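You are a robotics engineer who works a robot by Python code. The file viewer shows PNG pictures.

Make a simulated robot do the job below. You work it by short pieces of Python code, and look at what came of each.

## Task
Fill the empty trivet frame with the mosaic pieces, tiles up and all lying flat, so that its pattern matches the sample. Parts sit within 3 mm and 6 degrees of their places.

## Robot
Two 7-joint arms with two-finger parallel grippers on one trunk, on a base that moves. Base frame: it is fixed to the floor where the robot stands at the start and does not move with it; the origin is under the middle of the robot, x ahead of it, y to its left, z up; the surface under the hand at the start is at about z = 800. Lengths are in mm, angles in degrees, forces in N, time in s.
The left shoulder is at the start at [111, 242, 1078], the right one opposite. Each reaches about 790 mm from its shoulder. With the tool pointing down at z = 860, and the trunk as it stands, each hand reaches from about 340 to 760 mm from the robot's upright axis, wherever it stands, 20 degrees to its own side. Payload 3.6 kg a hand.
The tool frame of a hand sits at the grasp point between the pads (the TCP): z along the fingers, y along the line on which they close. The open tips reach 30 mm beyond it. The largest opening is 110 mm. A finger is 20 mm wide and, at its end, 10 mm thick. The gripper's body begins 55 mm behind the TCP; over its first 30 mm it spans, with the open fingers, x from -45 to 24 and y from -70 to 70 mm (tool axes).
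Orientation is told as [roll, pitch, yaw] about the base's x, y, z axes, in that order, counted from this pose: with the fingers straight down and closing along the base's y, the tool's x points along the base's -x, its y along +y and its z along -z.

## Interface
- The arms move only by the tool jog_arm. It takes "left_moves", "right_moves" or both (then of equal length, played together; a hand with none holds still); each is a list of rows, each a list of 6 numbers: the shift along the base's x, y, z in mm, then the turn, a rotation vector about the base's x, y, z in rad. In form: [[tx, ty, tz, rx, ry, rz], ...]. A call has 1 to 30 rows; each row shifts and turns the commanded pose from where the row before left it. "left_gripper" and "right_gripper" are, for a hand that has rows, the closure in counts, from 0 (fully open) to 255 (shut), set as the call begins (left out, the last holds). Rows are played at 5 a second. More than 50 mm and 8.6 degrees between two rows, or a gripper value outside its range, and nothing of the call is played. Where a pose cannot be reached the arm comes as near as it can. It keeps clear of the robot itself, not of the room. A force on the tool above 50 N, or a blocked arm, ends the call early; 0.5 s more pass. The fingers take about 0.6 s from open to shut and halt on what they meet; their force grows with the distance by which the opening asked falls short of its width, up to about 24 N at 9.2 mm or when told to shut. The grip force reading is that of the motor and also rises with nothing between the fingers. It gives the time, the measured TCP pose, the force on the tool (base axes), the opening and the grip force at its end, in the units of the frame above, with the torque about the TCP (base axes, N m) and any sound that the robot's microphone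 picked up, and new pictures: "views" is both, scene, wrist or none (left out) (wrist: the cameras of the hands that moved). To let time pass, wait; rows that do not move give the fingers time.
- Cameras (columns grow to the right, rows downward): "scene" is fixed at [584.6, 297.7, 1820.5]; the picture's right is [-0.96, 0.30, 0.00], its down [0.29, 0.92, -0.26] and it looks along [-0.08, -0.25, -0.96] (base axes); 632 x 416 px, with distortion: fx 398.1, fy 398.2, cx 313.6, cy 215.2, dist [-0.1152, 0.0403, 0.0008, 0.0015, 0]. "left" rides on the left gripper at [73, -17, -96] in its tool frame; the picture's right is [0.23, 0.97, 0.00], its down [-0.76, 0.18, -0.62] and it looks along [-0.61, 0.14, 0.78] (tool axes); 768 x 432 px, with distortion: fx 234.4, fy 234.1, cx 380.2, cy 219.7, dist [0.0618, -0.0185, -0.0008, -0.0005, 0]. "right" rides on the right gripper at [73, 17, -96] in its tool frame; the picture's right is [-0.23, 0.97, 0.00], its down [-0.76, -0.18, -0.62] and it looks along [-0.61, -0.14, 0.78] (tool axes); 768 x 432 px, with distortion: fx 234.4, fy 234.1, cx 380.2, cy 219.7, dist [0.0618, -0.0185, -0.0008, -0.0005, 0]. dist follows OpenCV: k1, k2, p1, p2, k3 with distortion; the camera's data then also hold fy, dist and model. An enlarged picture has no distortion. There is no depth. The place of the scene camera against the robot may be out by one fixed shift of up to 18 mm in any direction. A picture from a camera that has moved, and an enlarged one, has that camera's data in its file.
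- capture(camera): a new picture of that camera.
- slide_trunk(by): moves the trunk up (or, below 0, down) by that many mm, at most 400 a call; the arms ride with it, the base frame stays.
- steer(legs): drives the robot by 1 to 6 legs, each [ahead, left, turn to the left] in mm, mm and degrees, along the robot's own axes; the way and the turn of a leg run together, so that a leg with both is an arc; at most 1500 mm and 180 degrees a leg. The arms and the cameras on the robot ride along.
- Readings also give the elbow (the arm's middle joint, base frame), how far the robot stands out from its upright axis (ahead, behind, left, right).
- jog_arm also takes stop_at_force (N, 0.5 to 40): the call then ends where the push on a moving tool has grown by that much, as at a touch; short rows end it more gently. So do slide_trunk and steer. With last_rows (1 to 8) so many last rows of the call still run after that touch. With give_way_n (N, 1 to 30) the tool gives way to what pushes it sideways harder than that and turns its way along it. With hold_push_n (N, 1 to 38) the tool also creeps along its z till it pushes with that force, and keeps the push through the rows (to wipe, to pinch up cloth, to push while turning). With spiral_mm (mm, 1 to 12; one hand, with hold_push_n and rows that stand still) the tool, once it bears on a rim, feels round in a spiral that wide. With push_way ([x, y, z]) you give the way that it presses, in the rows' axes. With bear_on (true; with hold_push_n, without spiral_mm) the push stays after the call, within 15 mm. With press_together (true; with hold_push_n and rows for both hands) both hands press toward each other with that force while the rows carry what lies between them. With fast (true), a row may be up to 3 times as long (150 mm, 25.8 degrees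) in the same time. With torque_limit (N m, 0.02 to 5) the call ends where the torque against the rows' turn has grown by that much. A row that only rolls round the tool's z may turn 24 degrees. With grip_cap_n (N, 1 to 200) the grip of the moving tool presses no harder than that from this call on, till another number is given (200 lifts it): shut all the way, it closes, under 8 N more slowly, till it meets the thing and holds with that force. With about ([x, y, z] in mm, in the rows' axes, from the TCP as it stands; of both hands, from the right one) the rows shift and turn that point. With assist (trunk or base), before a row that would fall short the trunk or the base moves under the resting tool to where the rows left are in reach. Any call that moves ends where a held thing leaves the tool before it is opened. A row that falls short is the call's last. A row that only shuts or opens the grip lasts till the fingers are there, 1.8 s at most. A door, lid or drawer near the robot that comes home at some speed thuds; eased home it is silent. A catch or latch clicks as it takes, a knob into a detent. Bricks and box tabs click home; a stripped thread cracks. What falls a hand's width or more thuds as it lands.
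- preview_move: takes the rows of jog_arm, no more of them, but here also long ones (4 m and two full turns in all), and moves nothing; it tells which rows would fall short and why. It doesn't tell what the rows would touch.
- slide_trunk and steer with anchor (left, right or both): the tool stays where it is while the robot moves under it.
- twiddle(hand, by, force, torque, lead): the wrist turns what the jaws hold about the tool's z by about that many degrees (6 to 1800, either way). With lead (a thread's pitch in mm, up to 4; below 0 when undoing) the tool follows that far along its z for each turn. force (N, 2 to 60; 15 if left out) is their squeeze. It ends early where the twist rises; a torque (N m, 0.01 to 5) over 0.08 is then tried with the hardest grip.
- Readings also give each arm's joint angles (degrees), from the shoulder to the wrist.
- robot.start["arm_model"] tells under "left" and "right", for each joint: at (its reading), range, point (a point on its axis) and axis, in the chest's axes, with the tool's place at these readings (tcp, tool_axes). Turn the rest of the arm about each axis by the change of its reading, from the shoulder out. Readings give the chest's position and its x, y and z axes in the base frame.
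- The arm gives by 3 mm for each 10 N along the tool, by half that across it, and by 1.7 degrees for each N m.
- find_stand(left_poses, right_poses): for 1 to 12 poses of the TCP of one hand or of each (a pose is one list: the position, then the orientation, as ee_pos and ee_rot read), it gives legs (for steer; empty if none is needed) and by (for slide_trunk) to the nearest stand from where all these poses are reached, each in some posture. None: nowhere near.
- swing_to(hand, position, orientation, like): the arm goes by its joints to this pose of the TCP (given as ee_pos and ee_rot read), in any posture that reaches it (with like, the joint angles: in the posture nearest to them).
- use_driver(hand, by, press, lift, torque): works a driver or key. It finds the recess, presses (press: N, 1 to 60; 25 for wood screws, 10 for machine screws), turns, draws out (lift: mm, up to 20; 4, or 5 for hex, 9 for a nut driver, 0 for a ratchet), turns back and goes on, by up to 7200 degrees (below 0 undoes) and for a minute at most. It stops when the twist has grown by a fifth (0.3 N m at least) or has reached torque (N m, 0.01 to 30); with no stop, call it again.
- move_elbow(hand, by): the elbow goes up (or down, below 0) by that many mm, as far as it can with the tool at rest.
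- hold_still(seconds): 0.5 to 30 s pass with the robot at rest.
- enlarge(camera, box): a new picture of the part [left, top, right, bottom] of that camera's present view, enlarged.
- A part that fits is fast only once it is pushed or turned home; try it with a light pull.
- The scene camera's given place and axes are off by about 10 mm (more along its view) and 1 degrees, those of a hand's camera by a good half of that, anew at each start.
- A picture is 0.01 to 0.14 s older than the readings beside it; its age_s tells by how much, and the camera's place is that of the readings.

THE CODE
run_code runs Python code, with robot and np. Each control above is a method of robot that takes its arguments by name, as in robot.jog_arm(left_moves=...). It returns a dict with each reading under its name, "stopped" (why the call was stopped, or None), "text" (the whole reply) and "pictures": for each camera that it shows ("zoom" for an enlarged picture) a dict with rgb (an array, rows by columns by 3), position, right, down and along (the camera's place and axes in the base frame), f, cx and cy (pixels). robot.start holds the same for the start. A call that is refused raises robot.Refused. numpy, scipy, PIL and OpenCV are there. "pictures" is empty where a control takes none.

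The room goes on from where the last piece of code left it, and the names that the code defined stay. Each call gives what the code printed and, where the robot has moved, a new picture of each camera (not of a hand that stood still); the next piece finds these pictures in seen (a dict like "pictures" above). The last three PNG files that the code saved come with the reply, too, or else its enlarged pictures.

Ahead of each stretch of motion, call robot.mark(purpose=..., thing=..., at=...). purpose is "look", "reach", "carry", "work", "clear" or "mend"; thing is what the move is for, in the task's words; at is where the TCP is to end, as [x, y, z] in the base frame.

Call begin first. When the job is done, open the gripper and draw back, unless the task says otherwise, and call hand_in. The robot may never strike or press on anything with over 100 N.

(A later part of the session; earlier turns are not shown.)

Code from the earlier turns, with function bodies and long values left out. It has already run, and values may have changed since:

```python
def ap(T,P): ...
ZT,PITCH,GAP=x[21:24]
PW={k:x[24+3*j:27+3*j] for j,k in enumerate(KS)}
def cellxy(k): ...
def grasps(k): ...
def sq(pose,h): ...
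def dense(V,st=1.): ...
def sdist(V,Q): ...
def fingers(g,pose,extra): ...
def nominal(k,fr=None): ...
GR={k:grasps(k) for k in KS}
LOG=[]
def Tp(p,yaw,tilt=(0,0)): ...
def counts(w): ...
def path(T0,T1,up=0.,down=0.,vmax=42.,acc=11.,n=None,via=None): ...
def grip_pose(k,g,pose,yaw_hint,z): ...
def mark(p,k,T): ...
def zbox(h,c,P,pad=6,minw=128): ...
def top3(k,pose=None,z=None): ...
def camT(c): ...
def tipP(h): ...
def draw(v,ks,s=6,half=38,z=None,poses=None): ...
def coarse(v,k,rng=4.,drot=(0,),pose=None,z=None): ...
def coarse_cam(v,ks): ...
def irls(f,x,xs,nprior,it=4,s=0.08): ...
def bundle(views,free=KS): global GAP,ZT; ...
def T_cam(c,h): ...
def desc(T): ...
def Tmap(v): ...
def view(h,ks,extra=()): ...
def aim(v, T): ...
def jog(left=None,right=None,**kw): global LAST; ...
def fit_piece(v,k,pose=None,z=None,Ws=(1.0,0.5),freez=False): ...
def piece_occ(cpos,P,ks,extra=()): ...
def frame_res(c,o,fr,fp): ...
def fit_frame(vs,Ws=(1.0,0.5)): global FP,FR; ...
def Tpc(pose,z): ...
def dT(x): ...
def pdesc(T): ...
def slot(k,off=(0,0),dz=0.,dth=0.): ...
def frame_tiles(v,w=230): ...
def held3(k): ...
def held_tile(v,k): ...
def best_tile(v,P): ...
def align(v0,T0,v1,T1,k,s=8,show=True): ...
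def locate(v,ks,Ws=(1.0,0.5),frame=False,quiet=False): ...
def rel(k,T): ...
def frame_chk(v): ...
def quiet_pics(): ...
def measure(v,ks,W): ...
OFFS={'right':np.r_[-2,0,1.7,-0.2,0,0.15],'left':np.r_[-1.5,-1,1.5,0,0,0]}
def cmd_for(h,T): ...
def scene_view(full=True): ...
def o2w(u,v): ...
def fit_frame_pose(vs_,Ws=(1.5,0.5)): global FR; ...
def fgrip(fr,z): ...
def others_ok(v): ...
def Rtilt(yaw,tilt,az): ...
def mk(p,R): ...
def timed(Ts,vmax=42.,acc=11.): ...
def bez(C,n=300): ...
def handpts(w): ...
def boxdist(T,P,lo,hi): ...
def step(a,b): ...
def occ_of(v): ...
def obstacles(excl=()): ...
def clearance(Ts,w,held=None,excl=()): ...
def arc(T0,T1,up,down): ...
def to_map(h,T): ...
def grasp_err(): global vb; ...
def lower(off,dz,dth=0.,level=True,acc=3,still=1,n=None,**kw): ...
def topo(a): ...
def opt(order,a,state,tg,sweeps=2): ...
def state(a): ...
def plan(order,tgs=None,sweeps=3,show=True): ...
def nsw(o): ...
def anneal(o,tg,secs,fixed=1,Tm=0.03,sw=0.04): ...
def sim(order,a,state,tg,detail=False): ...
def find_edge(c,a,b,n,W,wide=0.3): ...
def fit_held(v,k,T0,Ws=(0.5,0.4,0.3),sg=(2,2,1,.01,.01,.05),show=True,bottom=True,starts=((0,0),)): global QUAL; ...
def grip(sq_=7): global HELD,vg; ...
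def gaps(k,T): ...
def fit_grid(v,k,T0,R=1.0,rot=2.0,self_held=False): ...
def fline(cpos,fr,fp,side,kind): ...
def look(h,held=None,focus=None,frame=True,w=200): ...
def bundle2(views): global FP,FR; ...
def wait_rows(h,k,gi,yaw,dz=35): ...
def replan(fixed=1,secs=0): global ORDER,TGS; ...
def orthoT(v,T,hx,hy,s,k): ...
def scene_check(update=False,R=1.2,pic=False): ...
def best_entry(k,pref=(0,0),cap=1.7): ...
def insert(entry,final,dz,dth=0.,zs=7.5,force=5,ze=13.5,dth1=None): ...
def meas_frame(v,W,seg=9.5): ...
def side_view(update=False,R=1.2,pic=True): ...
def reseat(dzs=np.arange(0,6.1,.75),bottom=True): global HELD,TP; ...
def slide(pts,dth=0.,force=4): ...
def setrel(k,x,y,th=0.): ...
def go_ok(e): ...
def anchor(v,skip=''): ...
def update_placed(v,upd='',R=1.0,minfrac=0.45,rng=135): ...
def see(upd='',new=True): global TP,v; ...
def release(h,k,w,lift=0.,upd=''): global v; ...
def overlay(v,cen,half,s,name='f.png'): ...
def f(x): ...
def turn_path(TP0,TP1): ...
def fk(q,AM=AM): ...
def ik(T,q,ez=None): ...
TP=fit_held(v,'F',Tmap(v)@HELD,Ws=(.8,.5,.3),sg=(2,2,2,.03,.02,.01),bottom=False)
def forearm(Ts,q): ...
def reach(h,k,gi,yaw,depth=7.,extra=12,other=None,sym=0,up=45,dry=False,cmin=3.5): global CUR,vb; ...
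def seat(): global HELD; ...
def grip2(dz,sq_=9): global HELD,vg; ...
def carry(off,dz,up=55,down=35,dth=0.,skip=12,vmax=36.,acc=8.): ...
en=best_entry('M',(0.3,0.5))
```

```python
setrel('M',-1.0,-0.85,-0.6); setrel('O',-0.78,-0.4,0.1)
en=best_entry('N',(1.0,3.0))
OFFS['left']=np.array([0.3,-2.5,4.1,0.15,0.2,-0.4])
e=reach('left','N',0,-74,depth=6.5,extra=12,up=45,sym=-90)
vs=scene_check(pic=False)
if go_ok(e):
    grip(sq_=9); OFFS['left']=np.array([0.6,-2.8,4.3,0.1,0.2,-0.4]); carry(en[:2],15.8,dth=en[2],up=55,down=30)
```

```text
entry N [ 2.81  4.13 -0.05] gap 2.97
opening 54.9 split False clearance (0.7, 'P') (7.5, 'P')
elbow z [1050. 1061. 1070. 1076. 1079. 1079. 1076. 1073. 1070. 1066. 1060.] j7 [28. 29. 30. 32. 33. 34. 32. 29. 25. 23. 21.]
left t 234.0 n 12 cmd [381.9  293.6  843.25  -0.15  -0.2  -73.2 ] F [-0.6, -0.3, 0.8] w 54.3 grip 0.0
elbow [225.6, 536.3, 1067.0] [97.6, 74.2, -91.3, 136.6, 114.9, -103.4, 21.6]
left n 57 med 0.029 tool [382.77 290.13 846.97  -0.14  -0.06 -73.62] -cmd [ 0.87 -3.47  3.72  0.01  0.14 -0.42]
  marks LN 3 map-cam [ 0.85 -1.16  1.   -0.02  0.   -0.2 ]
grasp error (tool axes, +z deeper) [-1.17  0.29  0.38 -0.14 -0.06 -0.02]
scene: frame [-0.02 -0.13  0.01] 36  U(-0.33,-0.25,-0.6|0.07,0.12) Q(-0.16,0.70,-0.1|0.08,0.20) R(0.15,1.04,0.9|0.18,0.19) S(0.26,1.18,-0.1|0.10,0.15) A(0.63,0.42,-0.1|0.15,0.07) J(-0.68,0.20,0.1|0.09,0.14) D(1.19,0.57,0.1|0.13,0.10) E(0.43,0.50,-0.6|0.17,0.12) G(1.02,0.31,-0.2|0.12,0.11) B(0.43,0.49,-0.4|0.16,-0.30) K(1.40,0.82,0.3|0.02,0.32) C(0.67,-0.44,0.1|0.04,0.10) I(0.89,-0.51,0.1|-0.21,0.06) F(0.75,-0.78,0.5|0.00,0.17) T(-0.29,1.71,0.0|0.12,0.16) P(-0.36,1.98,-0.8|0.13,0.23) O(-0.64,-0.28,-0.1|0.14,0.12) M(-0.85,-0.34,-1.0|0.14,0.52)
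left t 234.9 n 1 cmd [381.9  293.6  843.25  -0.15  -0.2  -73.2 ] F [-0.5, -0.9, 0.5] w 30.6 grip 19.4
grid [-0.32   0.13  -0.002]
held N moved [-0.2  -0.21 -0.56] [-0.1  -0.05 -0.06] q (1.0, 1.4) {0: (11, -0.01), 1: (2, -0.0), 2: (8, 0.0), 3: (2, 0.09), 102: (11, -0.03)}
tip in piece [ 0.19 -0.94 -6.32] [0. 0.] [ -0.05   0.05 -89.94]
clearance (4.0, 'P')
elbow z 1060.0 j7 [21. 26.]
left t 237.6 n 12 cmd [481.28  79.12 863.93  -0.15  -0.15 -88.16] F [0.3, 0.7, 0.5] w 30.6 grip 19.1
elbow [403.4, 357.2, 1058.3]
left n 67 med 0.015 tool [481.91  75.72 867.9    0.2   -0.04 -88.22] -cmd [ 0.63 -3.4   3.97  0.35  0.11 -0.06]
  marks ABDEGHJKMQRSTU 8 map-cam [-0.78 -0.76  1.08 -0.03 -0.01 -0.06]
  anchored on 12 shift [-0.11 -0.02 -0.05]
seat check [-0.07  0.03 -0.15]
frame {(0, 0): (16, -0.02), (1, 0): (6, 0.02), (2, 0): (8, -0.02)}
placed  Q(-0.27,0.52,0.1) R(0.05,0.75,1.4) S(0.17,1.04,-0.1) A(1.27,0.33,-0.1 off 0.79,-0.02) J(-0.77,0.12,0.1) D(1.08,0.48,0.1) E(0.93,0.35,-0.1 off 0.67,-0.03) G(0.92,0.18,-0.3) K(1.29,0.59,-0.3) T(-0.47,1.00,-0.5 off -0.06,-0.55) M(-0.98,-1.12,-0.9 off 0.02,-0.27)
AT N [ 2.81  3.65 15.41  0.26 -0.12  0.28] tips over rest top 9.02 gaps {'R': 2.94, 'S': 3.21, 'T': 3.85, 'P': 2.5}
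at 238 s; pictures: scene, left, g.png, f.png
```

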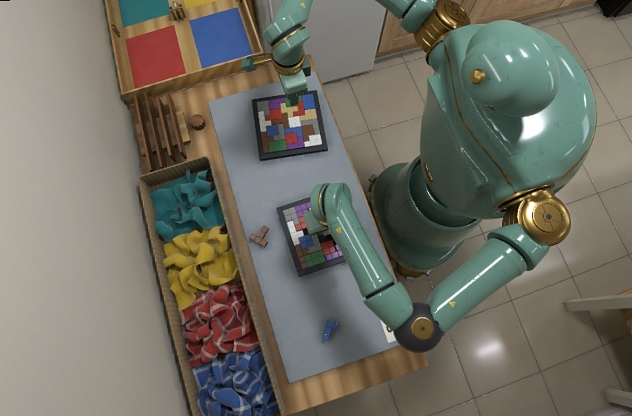

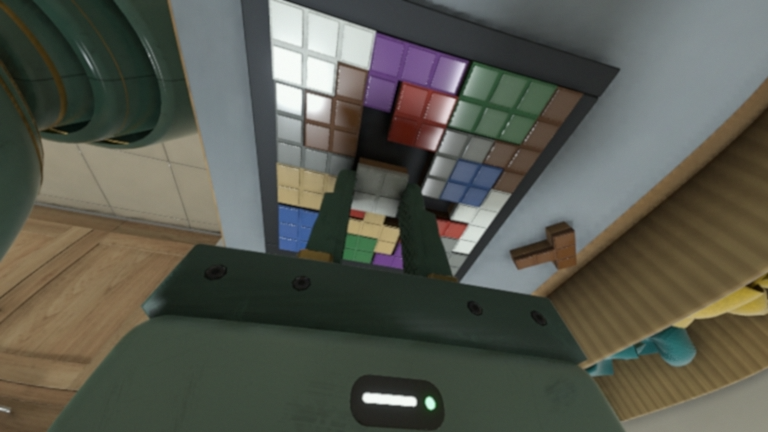

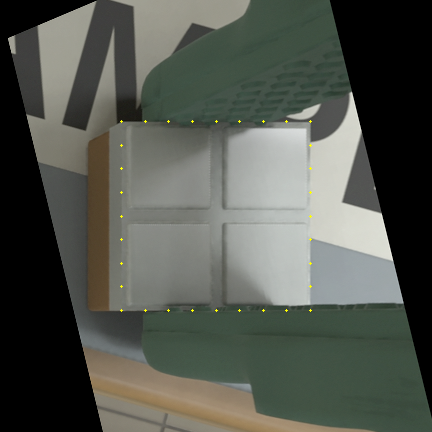

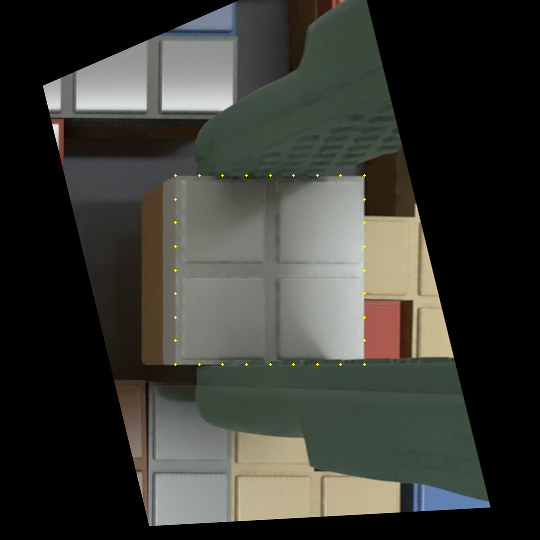

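```python
slide([(2.2,3.3,14.2),(1.4,2.8,12),(0.5,2.1,9.8),(-0.2,1.2,8.5),(-0.6,0.2,8.0),(-0.85,-0.7,7.9),(-0.95,-1.1,7.9)],dth=0.,force=3.5); see()
```

```text
left t 239.3 n 7 cmd [477.68  74.39 856.43  -0.41  -0.03 -88.44] F [-0.6, -0.7, -1.4] w 30.6 grip 19.8
left n 72 med 0.02 tool [479.07  71.51 860.99  -0.26   0.17 -88.72] -cmd [ 1.39 -2.88  4.56  0.15  0.2  -0.28]
  marks ABCDEFGHJKMQRSTU 10 map-cam [ 0.94 -1.84  1.38 -0.04 -0.05 -0.06]
  anchored on 11 shift [-0.06  0.08 -0.07]
seat check [-0.04  0.01 -0.05]
frame {(0, 0): (17, -0.01), (1, 0): (6, 0.04), (2, 0): (12, -0.02)}
placed  Q(-0.25,0.52,0.1) R(0.05,0.77,1.4) S(0.14,1.02,-0.2) A(1.32,0.33,-0.1 off 0.84,-0.02) J(-0.78,0.12,0.1) D(1.08,0.50,0.0) E(0.94,0.35,-0.1 off 0.68,-0.03) G(0.95,0.16,-0.2) K(1.32,0.60,-0.3) T(-0.47,0.97,-0.6 off -0.06,-0.58)
AT N [-0.19 -0.65  8.5  -0.22  0.1  -0.22] tips over rest top 2.08 gaps {'R': 2.33, 'S': 0.24, 'T': 0.71, 'P': -1.78, 'M': 0.62}
at 239 s; pictures: scene, left, f.png
```

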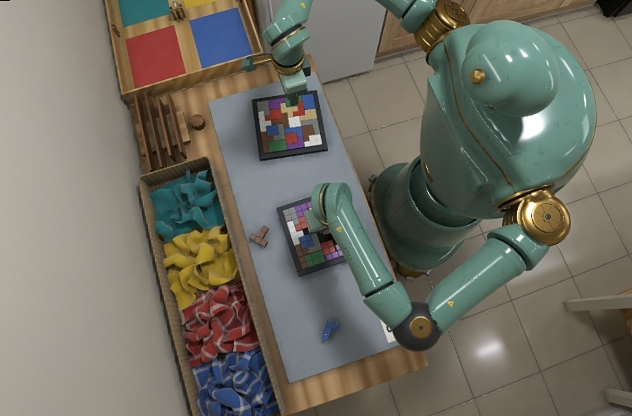

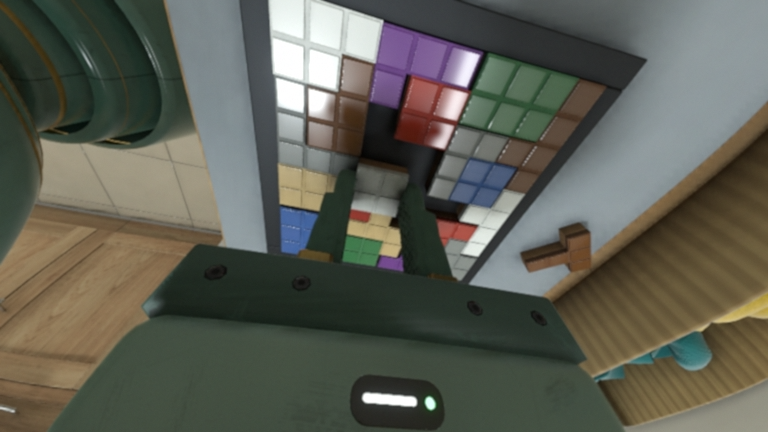

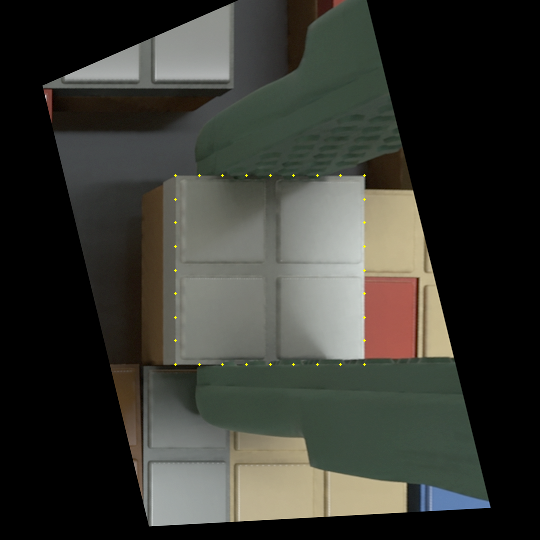

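```python
setrel('P',-0.45,-0.1,-0.6)
lower((-0.9,-1.2),8.0,dth=-0.1,level=False,n=1,still=0)
d=rel('N',TP)
if -1.7<d[1]<-0.8 and -1.3<d[0]<-0.4: 
    setrel('P',-0.45,d[1]+0.6,-0.6); release('left','N',39,upd='PSM')
```

```text
left t 239.8 n 1 cmd [476.99  73.83 855.92  -0.42  -0.03 -88.32] F [1.1, -0.4, 0.5] w 30.6 grip 19.5
left n 73 med 0.014 tool [478.08  70.96 860.49  -0.26   0.05 -88.7 ] -cmd [ 1.09 -2.87  4.57  0.16  0.08 -0.38]
  marks ABCDEFGHJKMQRSTU 10 map-cam [-0.41 -0.32  1.39  0.06  0.06 -0.02]
  anchored on 11 shift [-0.06  0.04 -0.06]
seat check [-0.05  0.03 -0.  ]
frame {(0, 0): (17, -0.02), (1, 0): (7, 0.03), (2, 0): (12, -0.02)}
placed  Q(-0.23,0.52,0.1) R(0.03,0.79,1.4) S(-0.45,1.05,-0.2 off -0.61,0.02) A(1.32,0.33,-0.1 off 0.84,-0.02) J(-0.80,0.08,0.1) D(1.09,0.48,0.0) E(0.96,0.35,-0.1 off 0.70,-0.03) G(0.95,0.18,-0.3) K(1.32,0.59,-0.3) T(-0.65,0.97,-0.5 off -0.24,-0.58)
AT N [-1.15 -1.2   8.   -0.21 -0.02 -0.19] tips over rest top 1.63 gaps {'R': 2.87, 'S': -0.69, 'T': -0.21, 'P': -0.47, 'M': 0.07}
left t 240.3 n 1 cmd [476.99  73.83 855.92  -0.42  -0.03 -88.32] F [-0.6, -0.4, -0.5] w 38.7 grip 0.1
left n 70 med 0.016 tool [477.43  71.15 859.87  -0.29   0.06 -88.66] -cmd [ 0.44 -2.68  3.95  0.13  0.09 -0.34]
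  marks ABCDEGHJKMNOPQRST 10 map-cam [-0.04 -1.45  1.04  0.04  0.08 -0.11]
  anchored on 10 shift [-0.05  0.11 -0.1 ]
frame {(0, 0): (17, -0.02), (1, 0): (6, 0.04), (2, 0): (10, -0.03)}
placed  Q(-0.25,0.54,0.1) R(0.01,0.79,1.4) S(-0.43,1.02,-0.1 off -0.59,-0.01) A(1.32,0.31,-0.1 off 0.84,-0.04) J(-0.80,0.10,0.1) D(1.09,0.50,0.0) E(0.98,0.35,-0.1 off 0.72,-0.03) G(0.97,0.16,-0.2) K(1.32,0.60,-0.3) T(-0.52,0.93,-0.7 off -0.11,-0.62) P(-0.31,-0.80,-0.3) M(-0.98,-1.52,-0.9 off 0.03,-0.67) N(-0.98,-1.21,0.1)
LIES N [-0.98 -1.21  0.   -0.    0.    0.06] free fit [-0.96 -1.19  0.04 -0.14  0.23 -0.05] (1.0, 0.1) {'R': 2.96, 'S': 0.03, 'T': 0.0, 'P': 0.17, 'M': 0.72}
at 240 s; pictures: scene, left, f.png
```

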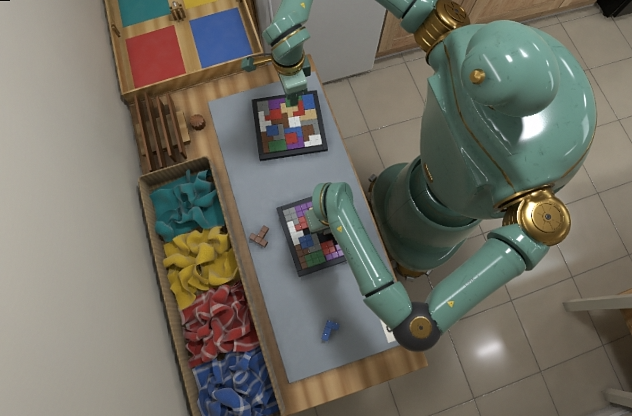

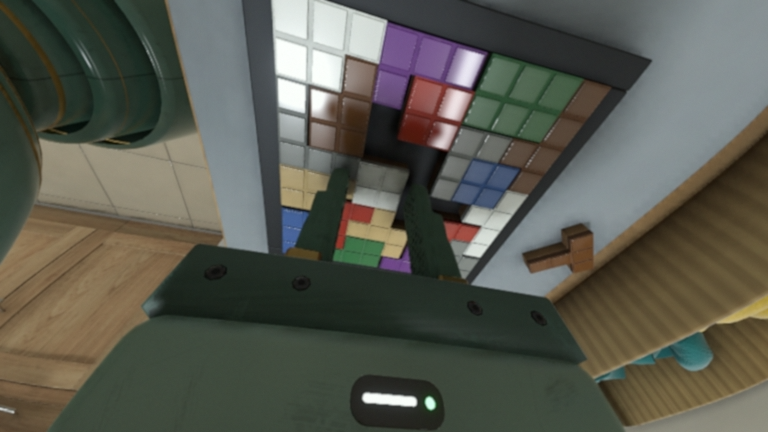

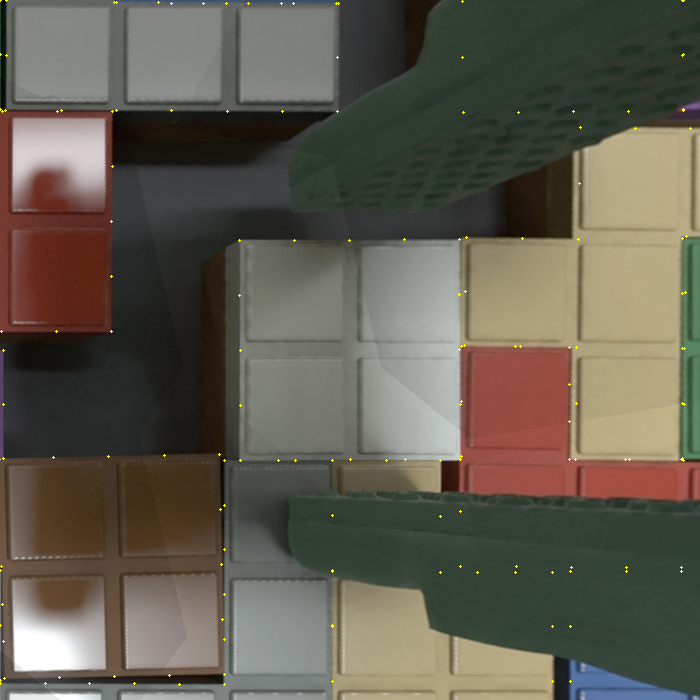

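```python
setrel('M',-1.0,-0.75,-0.8); setrel('P',-0.4,-0.7,-0.4)
GR['L'][0]['g']=np.array([4.,-1.8])
OFFS['left']=np.array([0.5,-2.9,4.0,0.05,0.1,-0.55])
e=reach('left','L',0,-36,depth=6.5,extra=12,up=45)
vs=scene_check(pic=True)
```

```text
opening 59.4 split False clearance (0.6, 'S') (5.8, 'L')
elbow z [1048. 1059. 1068. 1073. 1077. 1078. 1077. 1074. 1070. 1065. 1057.] j7 [28. 28. 30. 31. 34. 36. 37. 38. 38. 37. 36.]
left t 243.0 n 12 cmd [556.19 318.98 843.35  -0.05  -0.1  -35.84] F [0.1, 0.4, -0.4] w 59.5 grip 0.2
elbow [315.0, 477.2, 1057.9] [100.3, 54.4, -90.9, 93.8, 119.6, -103.4, 35.7]
left n 32 med 0.015 tool [556.07 316.48 847.5   -0.22   0.08 -36.08] -cmd [-0.12 -2.5   4.15 -0.17  0.18 -0.24]
  marks JKL 3 map-cam [-1.43 -0.55  1.08 -0.02  0.01 -0.01]
grasp error (tool axes, +z deeper) [ 0.7  -0.17 -0.15 -0.22  0.08  0.31]
scene: frame [-0.02 -0.13  0.01] 36  U(-0.33,-0.25,-0.7|0.07,0.12) Q(-0.16,0.70,-0.1|0.08,0.20) R(0.00,0.94,1.8|0.02,0.09) S(-0.36,1.23,-0.2|0.07,0.20) A(0.63,0.42,-0.1|0.15,0.07) J(-0.68,0.20,0.1|0.09,0.14) D(1.19,0.57,0.1|0.13,0.10) E(0.43,0.50,-0.6|0.17,0.12) G(1.02,0.31,-0.2|0.12,0.11) B(0.43,0.49,-0.4|0.16,-0.30) K(1.40,0.82,0.3|0.02,0.32) C(0.69,-0.44,0.1|0.06,0.10) I(0.91,-0.46,-0.3|-0.19,0.12) F(0.75,-0.78,0.5|0.00,0.17) T(-0.43,1.71,0.1|-0.02,0.16) P(-0.50,-0.31,-0.8|-0.10,0.39) O(-0.62,-0.23,0.3|0.16,0.17) M(-0.86,-0.57,-0.5|0.14,0.19) N(-0.91,-0.97,0.1|0.07,0.24)
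at 243 s; pictures: scene, left, s.png
```

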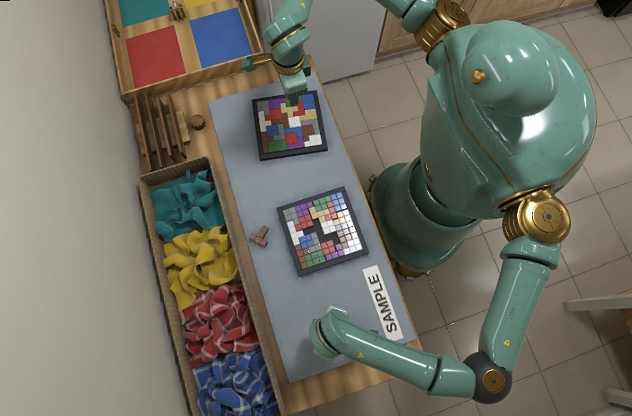

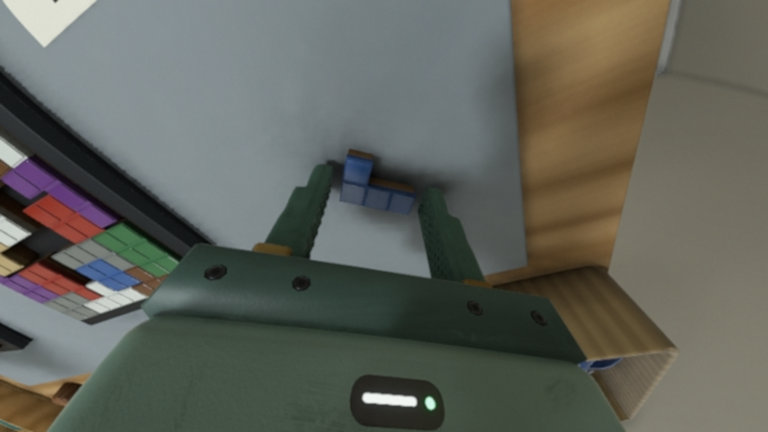

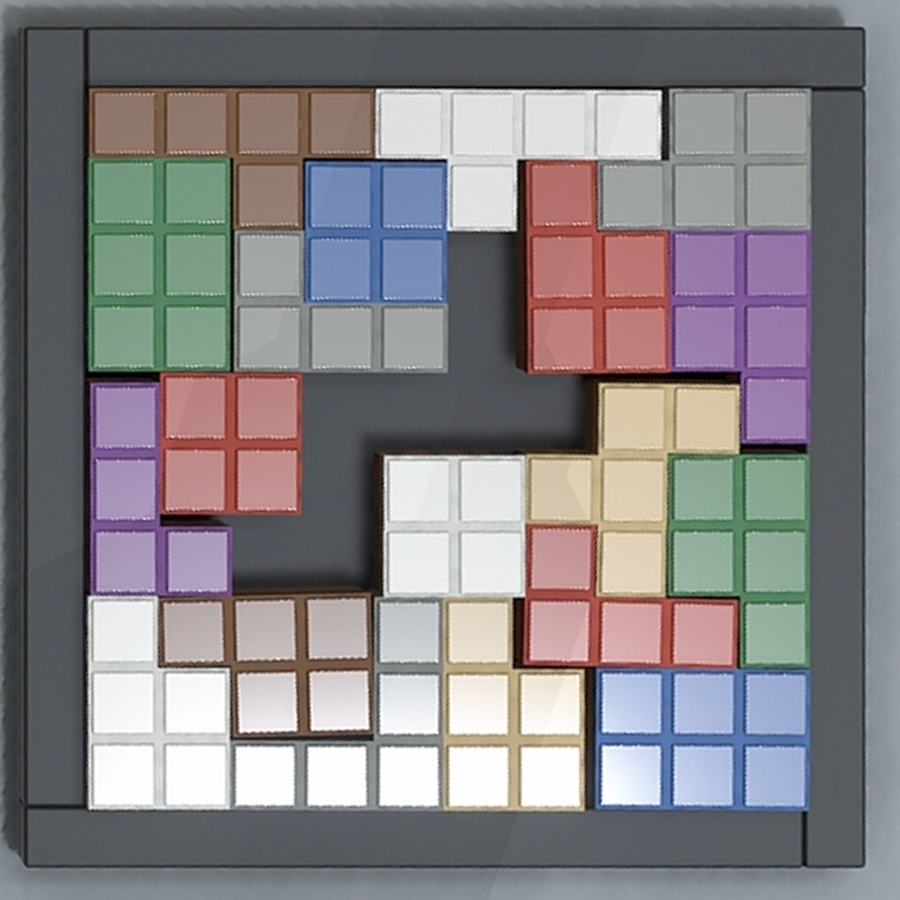

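```python
setrel('R',0.0,0.8,1.45); setrel('N',-1.0,-1.17,0.1); setrel('P',-0.55,-0.55,-0.6); setrel('M',-1.0,-0.72,-0.6); setrel('K',1.32,0.58,-0.3); setrel('J',-0.8,0.1,0.1)
en=best_entry('L',(0.5,-0.5))
grip(sq_=9); OFFS['left']=np.array([0.7,-3.1,4.2,0.15,0.15,-0.3]); carry(en[:2],15.6,dth=en[2],up=55,down=30)
```

```text
entry L [ 0.58 -0.57  0.1 ] gap 0.67
left t 243.9 n 1 cmd [556.19 318.98 843.35  -0.05  -0.1  -35.84] F [-0.3, -0.6, 1.9] w 46.4 grip 21.0
grid [-0.17   0.6    0.007]
held L moved [-0.23  0.38 -0.33] [0.12 0.12 0.21] q (0.91, 0.9) {0: (17, -0.0), 2: (7, 0.01), 3: (6, 0.01), 4: (6, -0.01), 5: (3, 0.03), 102: (10, -0.03), 104: (5, 0.27)}
tip in piece [ 4.23 -1.51 -6.01] [ 4.  -1.8] [ -0.19  -0.12 -90.21]
clearance (2.8, 'N')
elbow z 1056.0 j7 [35. 24.]
left t 247.0 n 13 cmd [486.35 102.38 864.14  -0.33  -0.27 -88.39] F [0.2, -0.6, 0.0] w 46.4 grip 21.6
elbow [394.9, 373.4, 1057.6]
left n 60 med 0.02 tool [487.02  99.33 868.84  -0.14  -0.1  -88.66] -cmd [ 0.67 -3.05  4.7   0.19  0.17 -0.27]
  marks ADEFGHJKMNPQRST 7 map-cam [ 0.64 -0.71  1.7  -0.07  0.04 -0.11]
  anchored on 10 shift [-0.04 -0.   -0.02]
seat check [ 0.    0.05 -0.  ]
frame {(0, 0): (11, -0.0), (2, 0): (13, -0.0)}
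placed  Q(-0.28,0.51,0.1) R(-0.11,0.99,1.0) S(-0.47,0.99,-0.2) A(1.25,0.30,-0.1 off 0.77,-0.05) J(-0.77,0.07,0.1) D(1.06,0.46,0.1) E(1.00,0.52,-0.6 off 0.74,0.14) G(0.97,0.15,-0.2) K(1.33,0.62,-0.2)
AT L [ 0.54 -0.5  16.09  0.04  0.01  0.13] tips over rest top 9.99 gaps {'R': 0.62, 'S': 1.57, 'J': 1.18, 'G': 0.88, 'K': 1.3, 'N': 1.24}
at 247 s; pictures: scene, left, g.png, f.png
```

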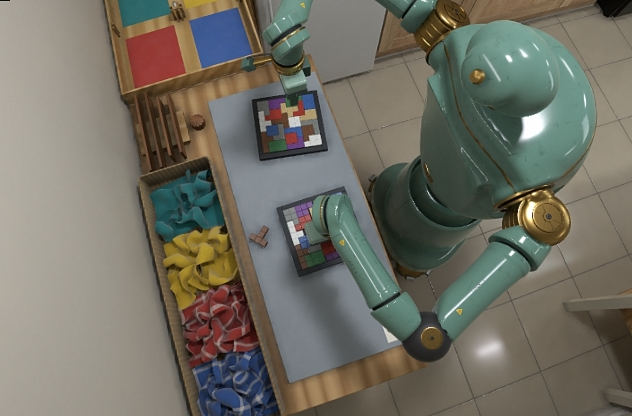

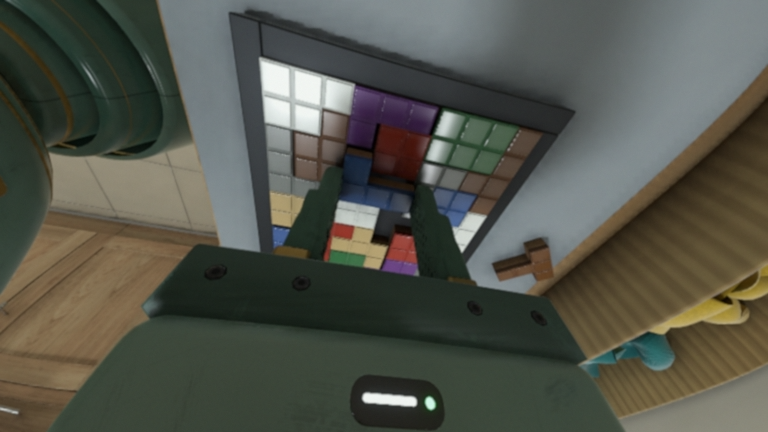

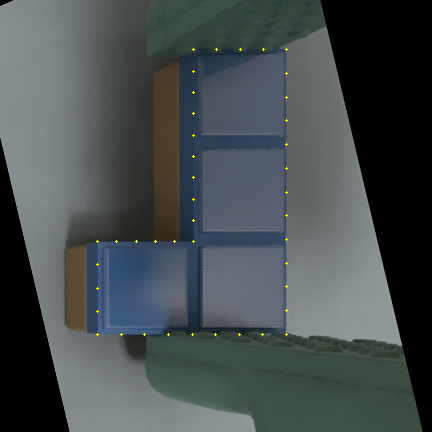

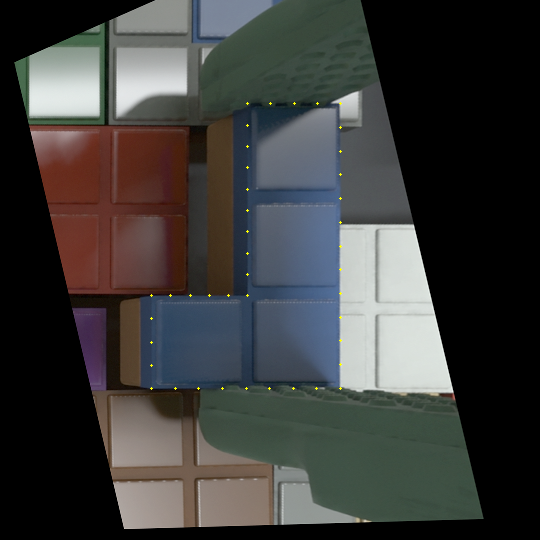

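```python
insert((0.6,-0.5),(0.45,0.7),7.6,dth=0.13,zs=11.6,force=4,dth1=0.4)
```

```text
left t 248.4 n 5 cmd [486.24 103.61 855.99  -0.37  -0.29 -88.12] F [0.1, 0.3, 0.2] w 46.4 grip 21.4
left n 30 med 0.008 tool [486.41 101.94 860.61  -0.11  -0.07 -88.64] -cmd [ 0.17 -1.67  4.62  0.26  0.22 -0.52]
  marks ADEGJKMNPQRST 8 map-cam [-0.28 -0.1   1.52 -0.05 -0.01 -0.05]
  anchored on 10 shift [-0.44 -0.97 -0.13]
seat check [-0.03  0.05 -0.1 ]
frame {(0, 0): (11, -0.02), (2, 0): (14, -0.01)}
placed  Q(-0.28,0.51,0.0) R(-0.07,0.98,0.8) S(-0.47,1.00,-0.3) A(1.27,0.30,-0.1 off 0.79,-0.05) J(-0.79,0.56,-0.1 off 0.01,0.46) D(1.06,0.44,0.1) E(0.99,0.51,-0.6 off 0.73,0.13) G(0.93,0.15,-0.3) K(1.33,0.77,0.1) N(-0.89,-1.97,0.1 off 0.11,-0.80)
AT L [-0.18  1.18  7.78  0.08 -0.08  0.14] tips over rest top 1.64 gaps {'R': -0.04, 'S': 1.16, 'J': -0.52, 'G': 1.57, 'K': -0.19, 'N': 2.91}
at 248 s; pictures: scene, left, f.png
```

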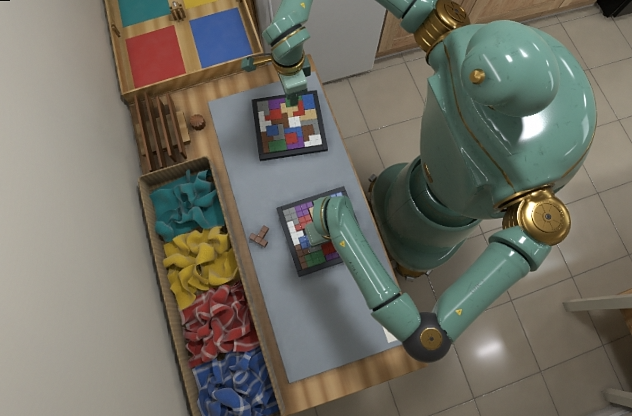

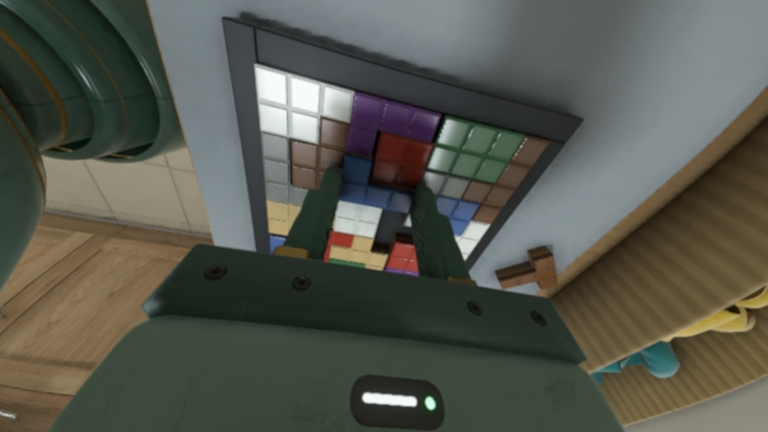

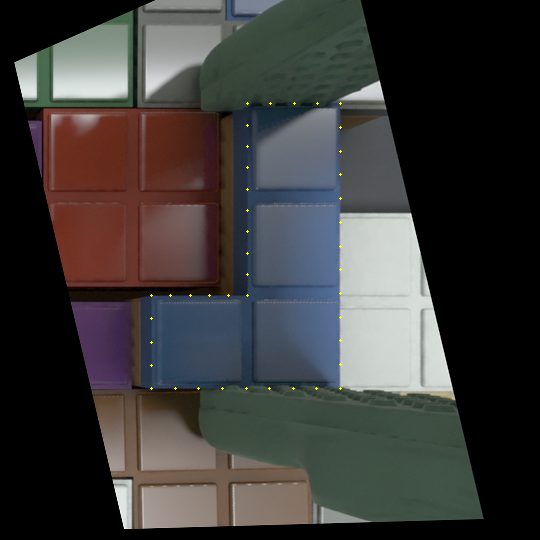

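```python
setrel('J',-0.8,0.5,0.); setrel('K',1.32,0.77,0.1); setrel('R',-0.05,0.95,0.9)
release('left','L',55,upd='')
for yaw in (-226.6,-46.6):
    reach('left','H',0,yaw,depth=6.5,extra=12,up=45,dry=True)
```

```text
left t 249.0 n 1 cmd [486.24 103.61 855.99  -0.37  -0.29 -88.12] F [-0.9, 0.3, 0.2] w 54.6 grip 0.1
left n 27 med 0.012 tool [486.65 102.29 860.9   -0.08  -0.22 -88.63] -cmd [ 0.41 -1.32  4.91  0.29  0.07 -0.51]
  marks ADEGJKLMNPQRST 6 map-cam [ 0.26 -0.24  1.29 -0.13 -0.02 -0.09]
  anchored on 9 shift [ 0.18 -1.22  0.03]
frame {(0, 0): (9, 0.0), (2, 0): (11, -0.01)}
placed  Q(-0.31,0.51,0.1) R(0.01,0.99,1.0) S(-0.49,0.99,-0.3) A(1.25,0.30,-0.1 off 0.77,-0.05) J(-0.83,0.53,0.0) D(1.06,0.46,0.1) G(0.95,0.17,-0.3) K(1.34,0.74,0.1) N(-0.98,-1.11,0.1) L(1.04,0.67,0.8 off 1.21,-0.52)
LIES L [ 1.04  0.67  0.   -0.    0.    0.84] free fit [1.04 0.88 0.38 0.11 0.19 0.75] (1.0, 0.2) {'R': 1.51, 'S': 2.23, 'J': 0.5, 'G': 0.24, 'K': 0.31, 'N': 2.15}
opening 59.4 split False clearance (0.7, 'R') (5.9, 'H')
elbow z [1050. 1060. 1063. 1057. 1045. 1029. 1017. 1011. 1011. 1009. 1002.] j7 [  24.   23.   16.    1.  -22.  -50.  -79. -106. -127. -139. -142.]
21 every row is in reach [(0.7, 'R'), (9.1, 'R'), (99, ''), (99, ''), (99, ''), (99, ''), (99, ''), (99, ''), (99, ''), (99, ''), (99, ''), (99, ''), (99, ''), (99, ''), (99, ''), (99, ''), (99, ''), (99, ''), (11.1, 'H'), (6.1, 'H')]
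opening 59.4 split False clearance (0.7, 'R') (5.9, 'H')
elbow z [1050. 1061. 1069. 1075. 1078. 1080. 1079. 1076. 1070. 1063. 1054.] j7 [24. 24. 26. 28. 30. 32. 34. 35. 34. 33. 32.]
11 every row is in reach [(0.7, 'R'), (9.1, 'R'), (99, ''), (99, ''), (99, ''), (99, ''), (99, ''), (99, ''), (99, ''), (99, ''), (99, ''), (99, ''), (99, ''), (99, ''), (99, ''), (99, ''), (99, ''), (99, ''), (11.2, 'H'), (6.1, 'H')]
at 249 s; pictures: scene, left, f.png
```

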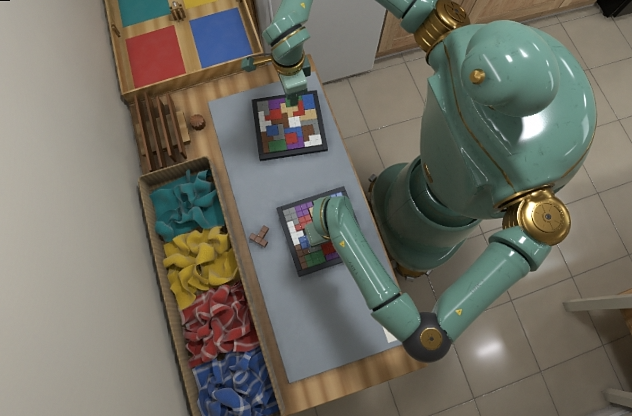

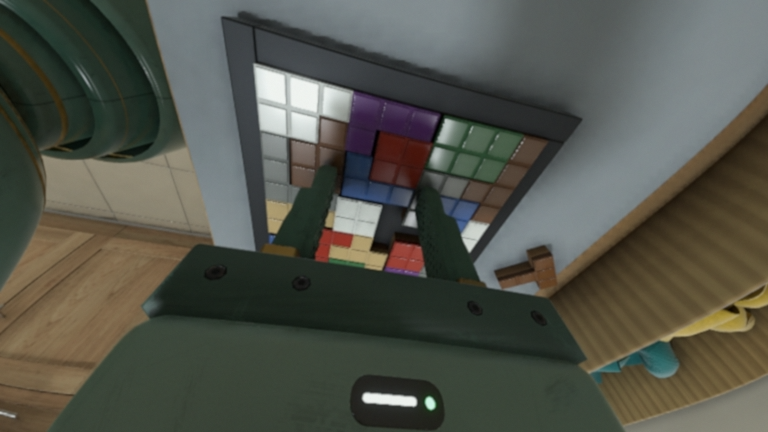

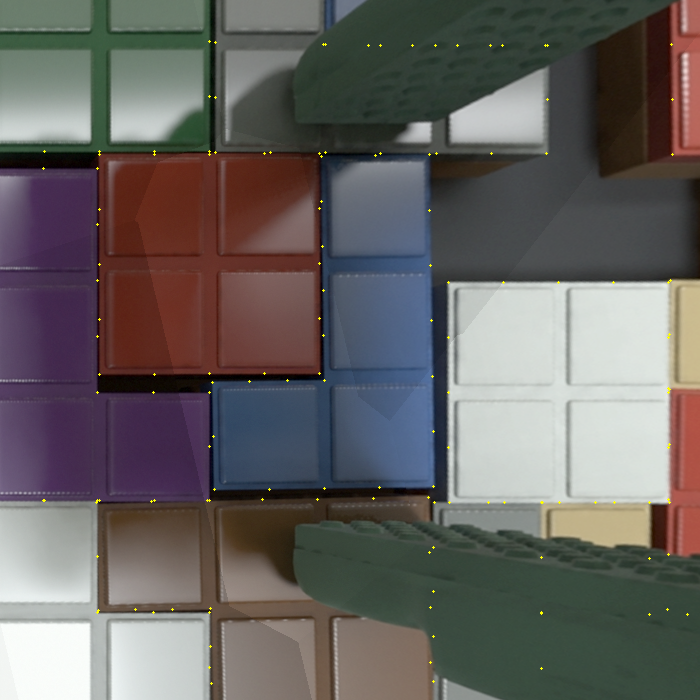

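```python
last=None
for c,r in LOG:
    if 'left_joint angles' in r and r['left_joint angles'][6]<-85:
        q=r['left_joint angles']
        if last is None or abs(q[6]-last)>2: print(r['t'],desc(c['left']),q,r['left_elbow'])
        last=q[6]
print(robot.start['arm_model']['left'] if False else '')
TG=grip_pose('H',GR['H'][0],PW['H'],-226.6,ZT+23.5)
print(ap(TG,[[73,-17,-96],[24,70,-55],[24,-70,-55],[-45,70,-55],[-45,-70,-55],[10,40,30],[10,-40,30],[-10,40,30],[-10,-40,30]]).round(0))
```

```text
136.0 [ 644.39  227.33  847.25   -0.05   -0.   -165.19] [81.9, 24.5, -52.6, 66.2, 107.6, -132.1, -86.2] [388.6, 350.1, 977.9]
157.3 [420.83 374.95 847.7    0.    -0.05 165.89] [44.0, 73.6, -29.1, 122.8, 120.9, -122.6, -111.7] [184.7, 536.9, 999.2]
163.7 [483.61 144.03 864.8   45.04   0.11  90.34] [116.0, 8.7, -117.5, 95.7, 146.6, -138.3, -134.6] [422.7, 262.1, 1125.8]
169.2 [499.52  72.18 855.32 -45.43  -1.46  90.47] [43.5, 9.8, -14.2, 110.1, 113.3, -135.1, -173.0] [284.2, 286.9, 820.6]
171.5 [481.78  74.3  913.56 -38.54 -25.61 118.39] [41.1, 10.1, -19.2, 132.6, 89.9, -132.5, -135.1] [276.4, 287.8, 812.8]

[[709.  -3. 943.]
 [612. -27. 902.]
 [714.  69. 902.]
 [565.  23. 902.]
 [666. 119. 902.]
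 [624.   4. 817.]
 [682.  58. 817.]
 [611.  18. 817.]
 [669.  73. 817.]]
at 249 s; pictures: none, as the robot has not moved
```

```python
OFFS['left']=np.array([-0.4,-2.3,4.1,0.0,-0.1,-0.35])
e=reach('left','H',0,-226.6,depth=6.5,extra=12,up=45)
vs=scene_check(pic=True)
```

```text
opening 59.4 split False clearance (0.6, 'R') (5.8, 'H')
elbow z [1050. 1060. 1063. 1057. 1044. 1029. 1017. 1012. 1013. 1011. 1004.] j7 [  24.   23.   16.    1.  -22.  -50.  -79. -107. -128. -139. -143.]
left t 253.9 n 21 cmd [646.85  40.56 843.25  -0.     0.1  133.72] F [0.6, -0.4, 0.4] w 59.5 grip 0.0
elbow [413.0, 206.6, 995.9] [86.8, -2.2, -55.0, 47.1, 96.7, -126.0, -142.1]
left n 46 med 0.014 tool [646.4   39.27 847.65  -0.44  -0.06 133.66] -cmd [-0.45 -1.29  4.4  -0.44 -0.16 -0.06]
  marks H 4 map-cam [-0.36  0.16  2.12  0.06  0.05 -0.03]
grasp error (tool axes, +z deeper) [-0.58 -0.52 -0.3  -0.44 -0.06  0.29]
scene: frame [-0.02 -0.12  0.01] 34  U(-0.32,-0.23,-0.7|0.07,0.14) Q(-1.64,-0.05,2.1|-1.40,-0.55) R(0.02,0.26,1.7|0.05,-0.69) S(-0.36,1.23,-0.1|0.07,0.20) A(1.32,0.49,-0.2|0.84,0.14) J(-1.56,1.19,1.9|-0.76,0.68) D(1.23,0.67,0.0|0.17,0.20) E(-0.68,-0.42,-1.7|-0.94,-0.80) G(1.35,0.38,-1.5|0.45,0.18) B(0.16,1.13,-2.4|-0.11,0.34) K(-0.04,1.52,2.0|-1.36,0.75) C(0.56,-0.48,-0.1|-0.07,0.06) I(0.91,-0.46,-0.3|-0.19,0.12) F(0.70,-0.74,0.5|-0.05,0.22) T(-0.43,1.73,0.1|-0.02,0.18) P(-0.50,-0.31,-0.8|0.05,0.24) O(-0.62,-0.21,0.3|0.16,0.19) M(-0.86,-0.58,-0.5|0.14,0.15) N(-0.93,-1.02,0.1|0.07,0.15) L(-0.24,-0.55,3.1|-1.30,-1.20)
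at 254 s; pictures: scene, left, s.png
```

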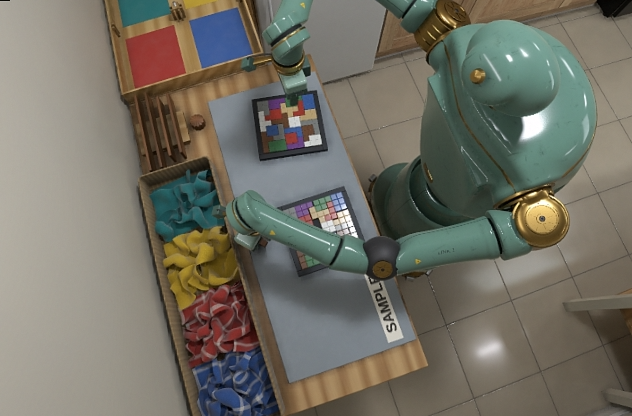

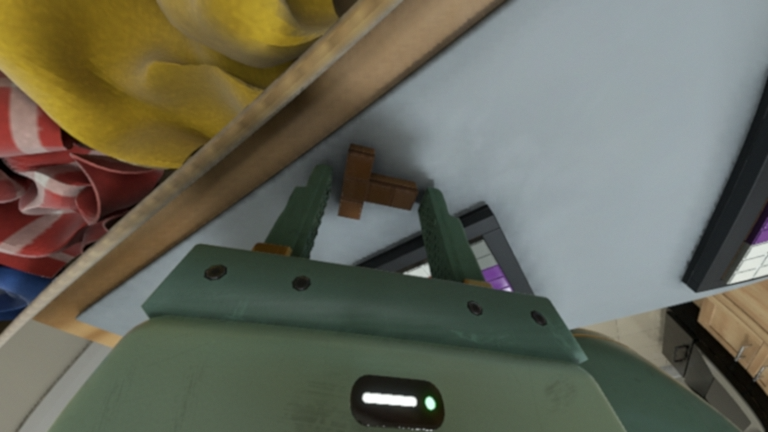

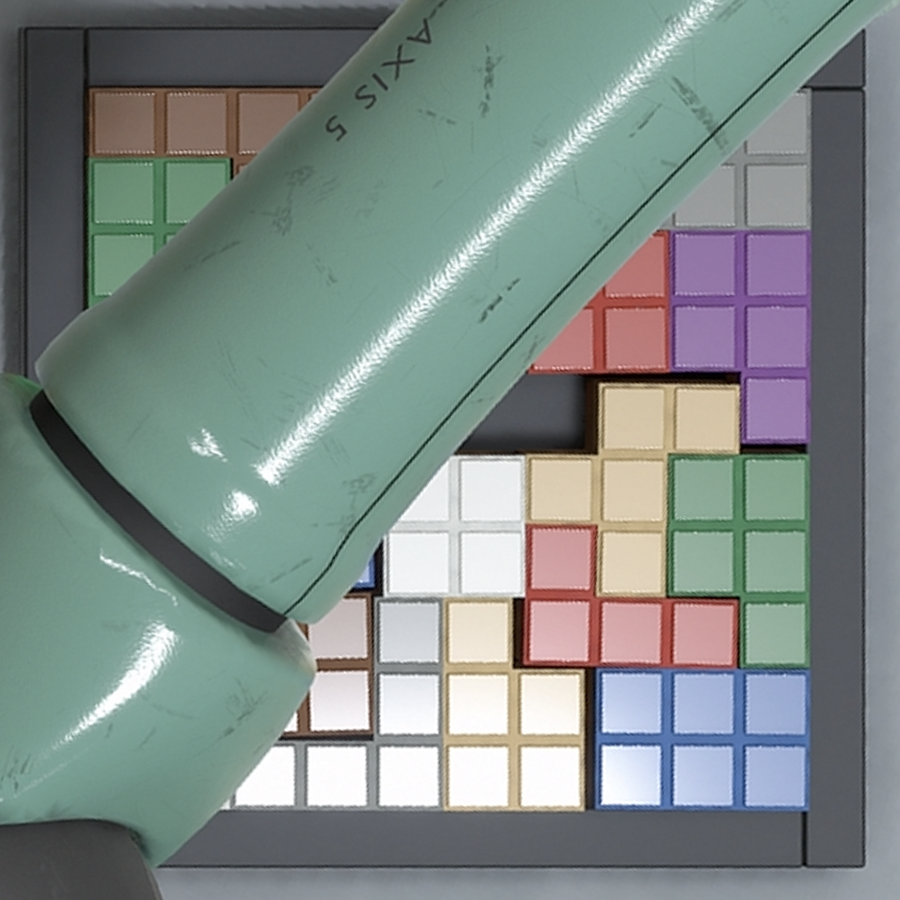

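```python
setrel('B',0.32,0.75,-0.25); setrel('E',0.3,0.38,-0.2); setrel('G',0.92,0.18,-0.25); setrel('F',0.75,-0.97,0.55); setrel('L',1.04,0.75,0.8)
en=best_entry('H',(0,-0.3))
grip(sq_=9); OFFS['left']=np.array([0.6,-2.7,4.4,0.15,0.15,-0.35]); carry(en[:2],15.8,dth=en[2],up=50,down=25)
```

```text
entry H [-0.24 -0.3  -0.12] gap 1.08
left t 254.7 n 1 cmd [646.85  40.56 843.25  -0.     0.1  133.72] F [-0.1, -0.5, 0.1] w 46.5 grip 21.4
grid [-0.22   0.17   0.003]
held H moved [-0.18 -0.13 -0.46] [-0.03  0.33  0.1 ] q (1.0, 1.4) {0: (6, 0.01), 1: (6, -0.01), 2: (12, -0.04), 4: (7, -0.04), 5: (6, 0.01), 6: (6, 0.01), 7: (5, -0.01), 104: (10, -0.01), 106: (5, -0.02)}
tip in piece [ 6.61 -0.46 -5.7 ] [6.4 0. ] [  0.38  -0.33 -90.1 ]
clearance (2.9, 'M')
elbow z 998.0 j7 [-143.   22.]
left t 259.6 n 22 cmd [518.35  67.76 864.45   0.24  -0.47 -88.45] F [0.4, -0.6, 0.6] w 46.5 grip 21.6
elbow [409.0, 333.8, 1048.3]
left n 30 med 0.007 tool [519.86  64.44 869.51   0.49  -0.3  -88.61] -cmd [ 1.51 -3.32  5.06  0.25  0.17 -0.16]
  marks ABCDEFGIJKLMNOPQRSTU 10 map-cam [-0.99 -0.08  0.06 -0.03  0.03 -0.02]
  anchored on 15 shift [-0.03  0.59  0.02]
seat check [ 0.    0.03 -0.  ]
frame {(0, 0): (10, -0.01), (2, 0): (14, -0.0)}
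placed  R(-0.01,0.81,1.4) S(-0.48,1.06,-0.1) A(0.51,0.37,-0.1) J(-0.78,0.50,-0.1) D(1.05,0.49,0.1) E(1.02,0.38,-0.1 off 0.72,0.00) G(0.94,0.19,-0.2) K(1.31,0.79,-0.1) T(-0.56,1.13,0.1 off -0.16,-0.42) P(-0.49,-1.16,-1.1 off 0.07,-0.61) N(-1.02,-1.08,-0.1) L(1.07,0.72,0.8)
AT H [ 0.65 -0.28 16.45  0.12  0.02  0.08] tips over rest top 10.48 gaps {'E': 1.18, 'G': 0.75, 'B': 0.24, 'F': 0.54, 'M': 1.09, 'N': 2.21, 'L': 1.78}
at 260 s; pictures: scene, left, g.png, f.png
```

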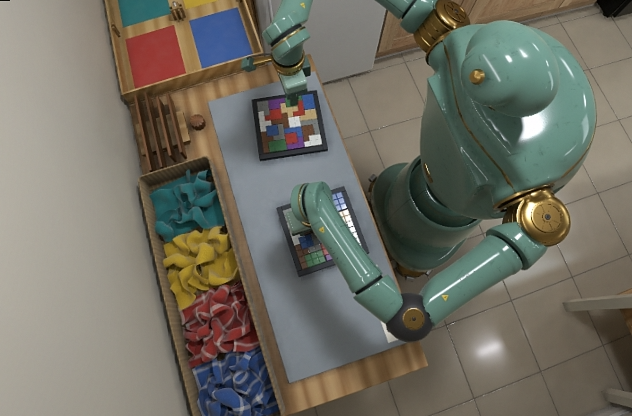

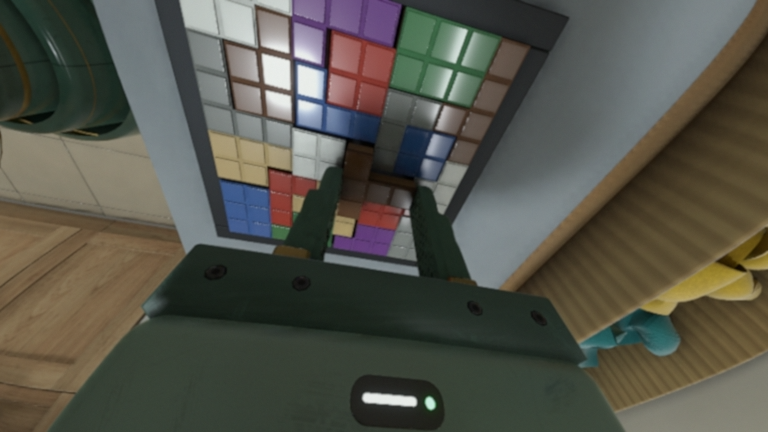

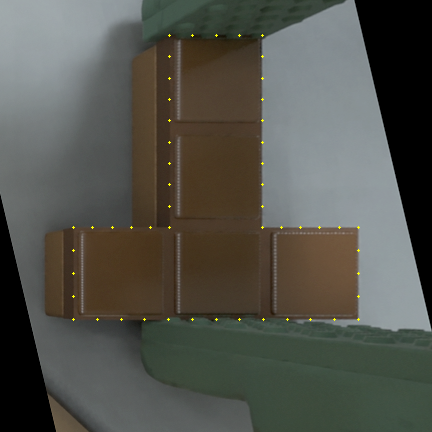

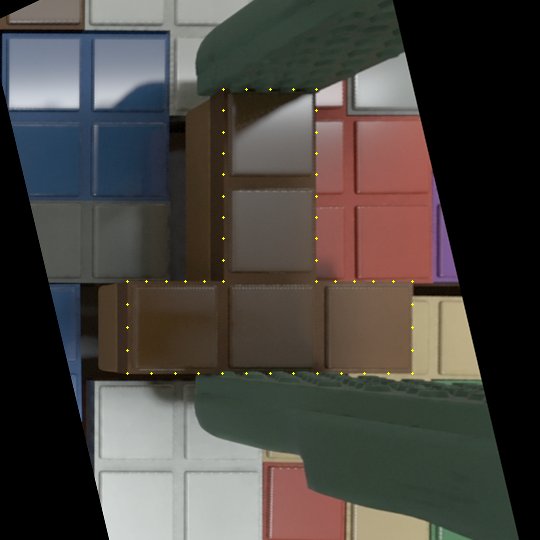

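```python
insert((-0.2,-0.35),(-0.15,-0.3),7.2,dth=-0.05,zs=11.,force=4,dth1=0.)
```

```text
left t 261.1 n 6 cmd [517.54  67.77 855.65   0.12  -0.48 -88.53] F [-0.6, -0.1, -1.0] w 46.5 grip 21.8
left n 30 med 0.007 tool [518.4   65.78 860.2    0.44  -0.32 -88.61] -cmd [ 0.86 -1.99  4.55  0.32  0.16 -0.08]
  marks ABDEFGIJKLMNPQRSTU 10 map-cam [ 0.06  0.04  0.29  0.04  0.   -0.11]
  anchored on 15 shift [ 0.06 -0.62 -0.02]
seat check [0.05 0.02 0.05]
frame {(0, 0): (11, -0.01), (2, 0): (13, -0.01)}
placed  R(-0.01,0.82,1.4) S(-0.48,1.04,-0.1) A(0.51,0.33,-0.1) J(-0.78,0.50,-0.1) D(1.05,0.49,0.1) E(0.35,0.40,-0.1) G(0.94,0.21,-0.2) K(1.31,0.79,-0.1) F(0.72,-1.03,0.5) T(-0.54,1.09,0.1 off -0.14,-0.46) P(-0.55,-1.22,-1.6 off 0.00,-0.67) N(-1.04,-1.10,0.1) L(1.06,0.70,0.8)
AT H [-0.74 -0.21  7.15  0.04  0.01  0.07] tips over rest top 1.18 gaps {'E': 1.12, 'G': 0.92, 'B': 1.63, 'F': 1.29, 'M': 0.6, 'N': 0.82, 'L': 1.7}
at 261 s; pictures: scene, left, f.png
```

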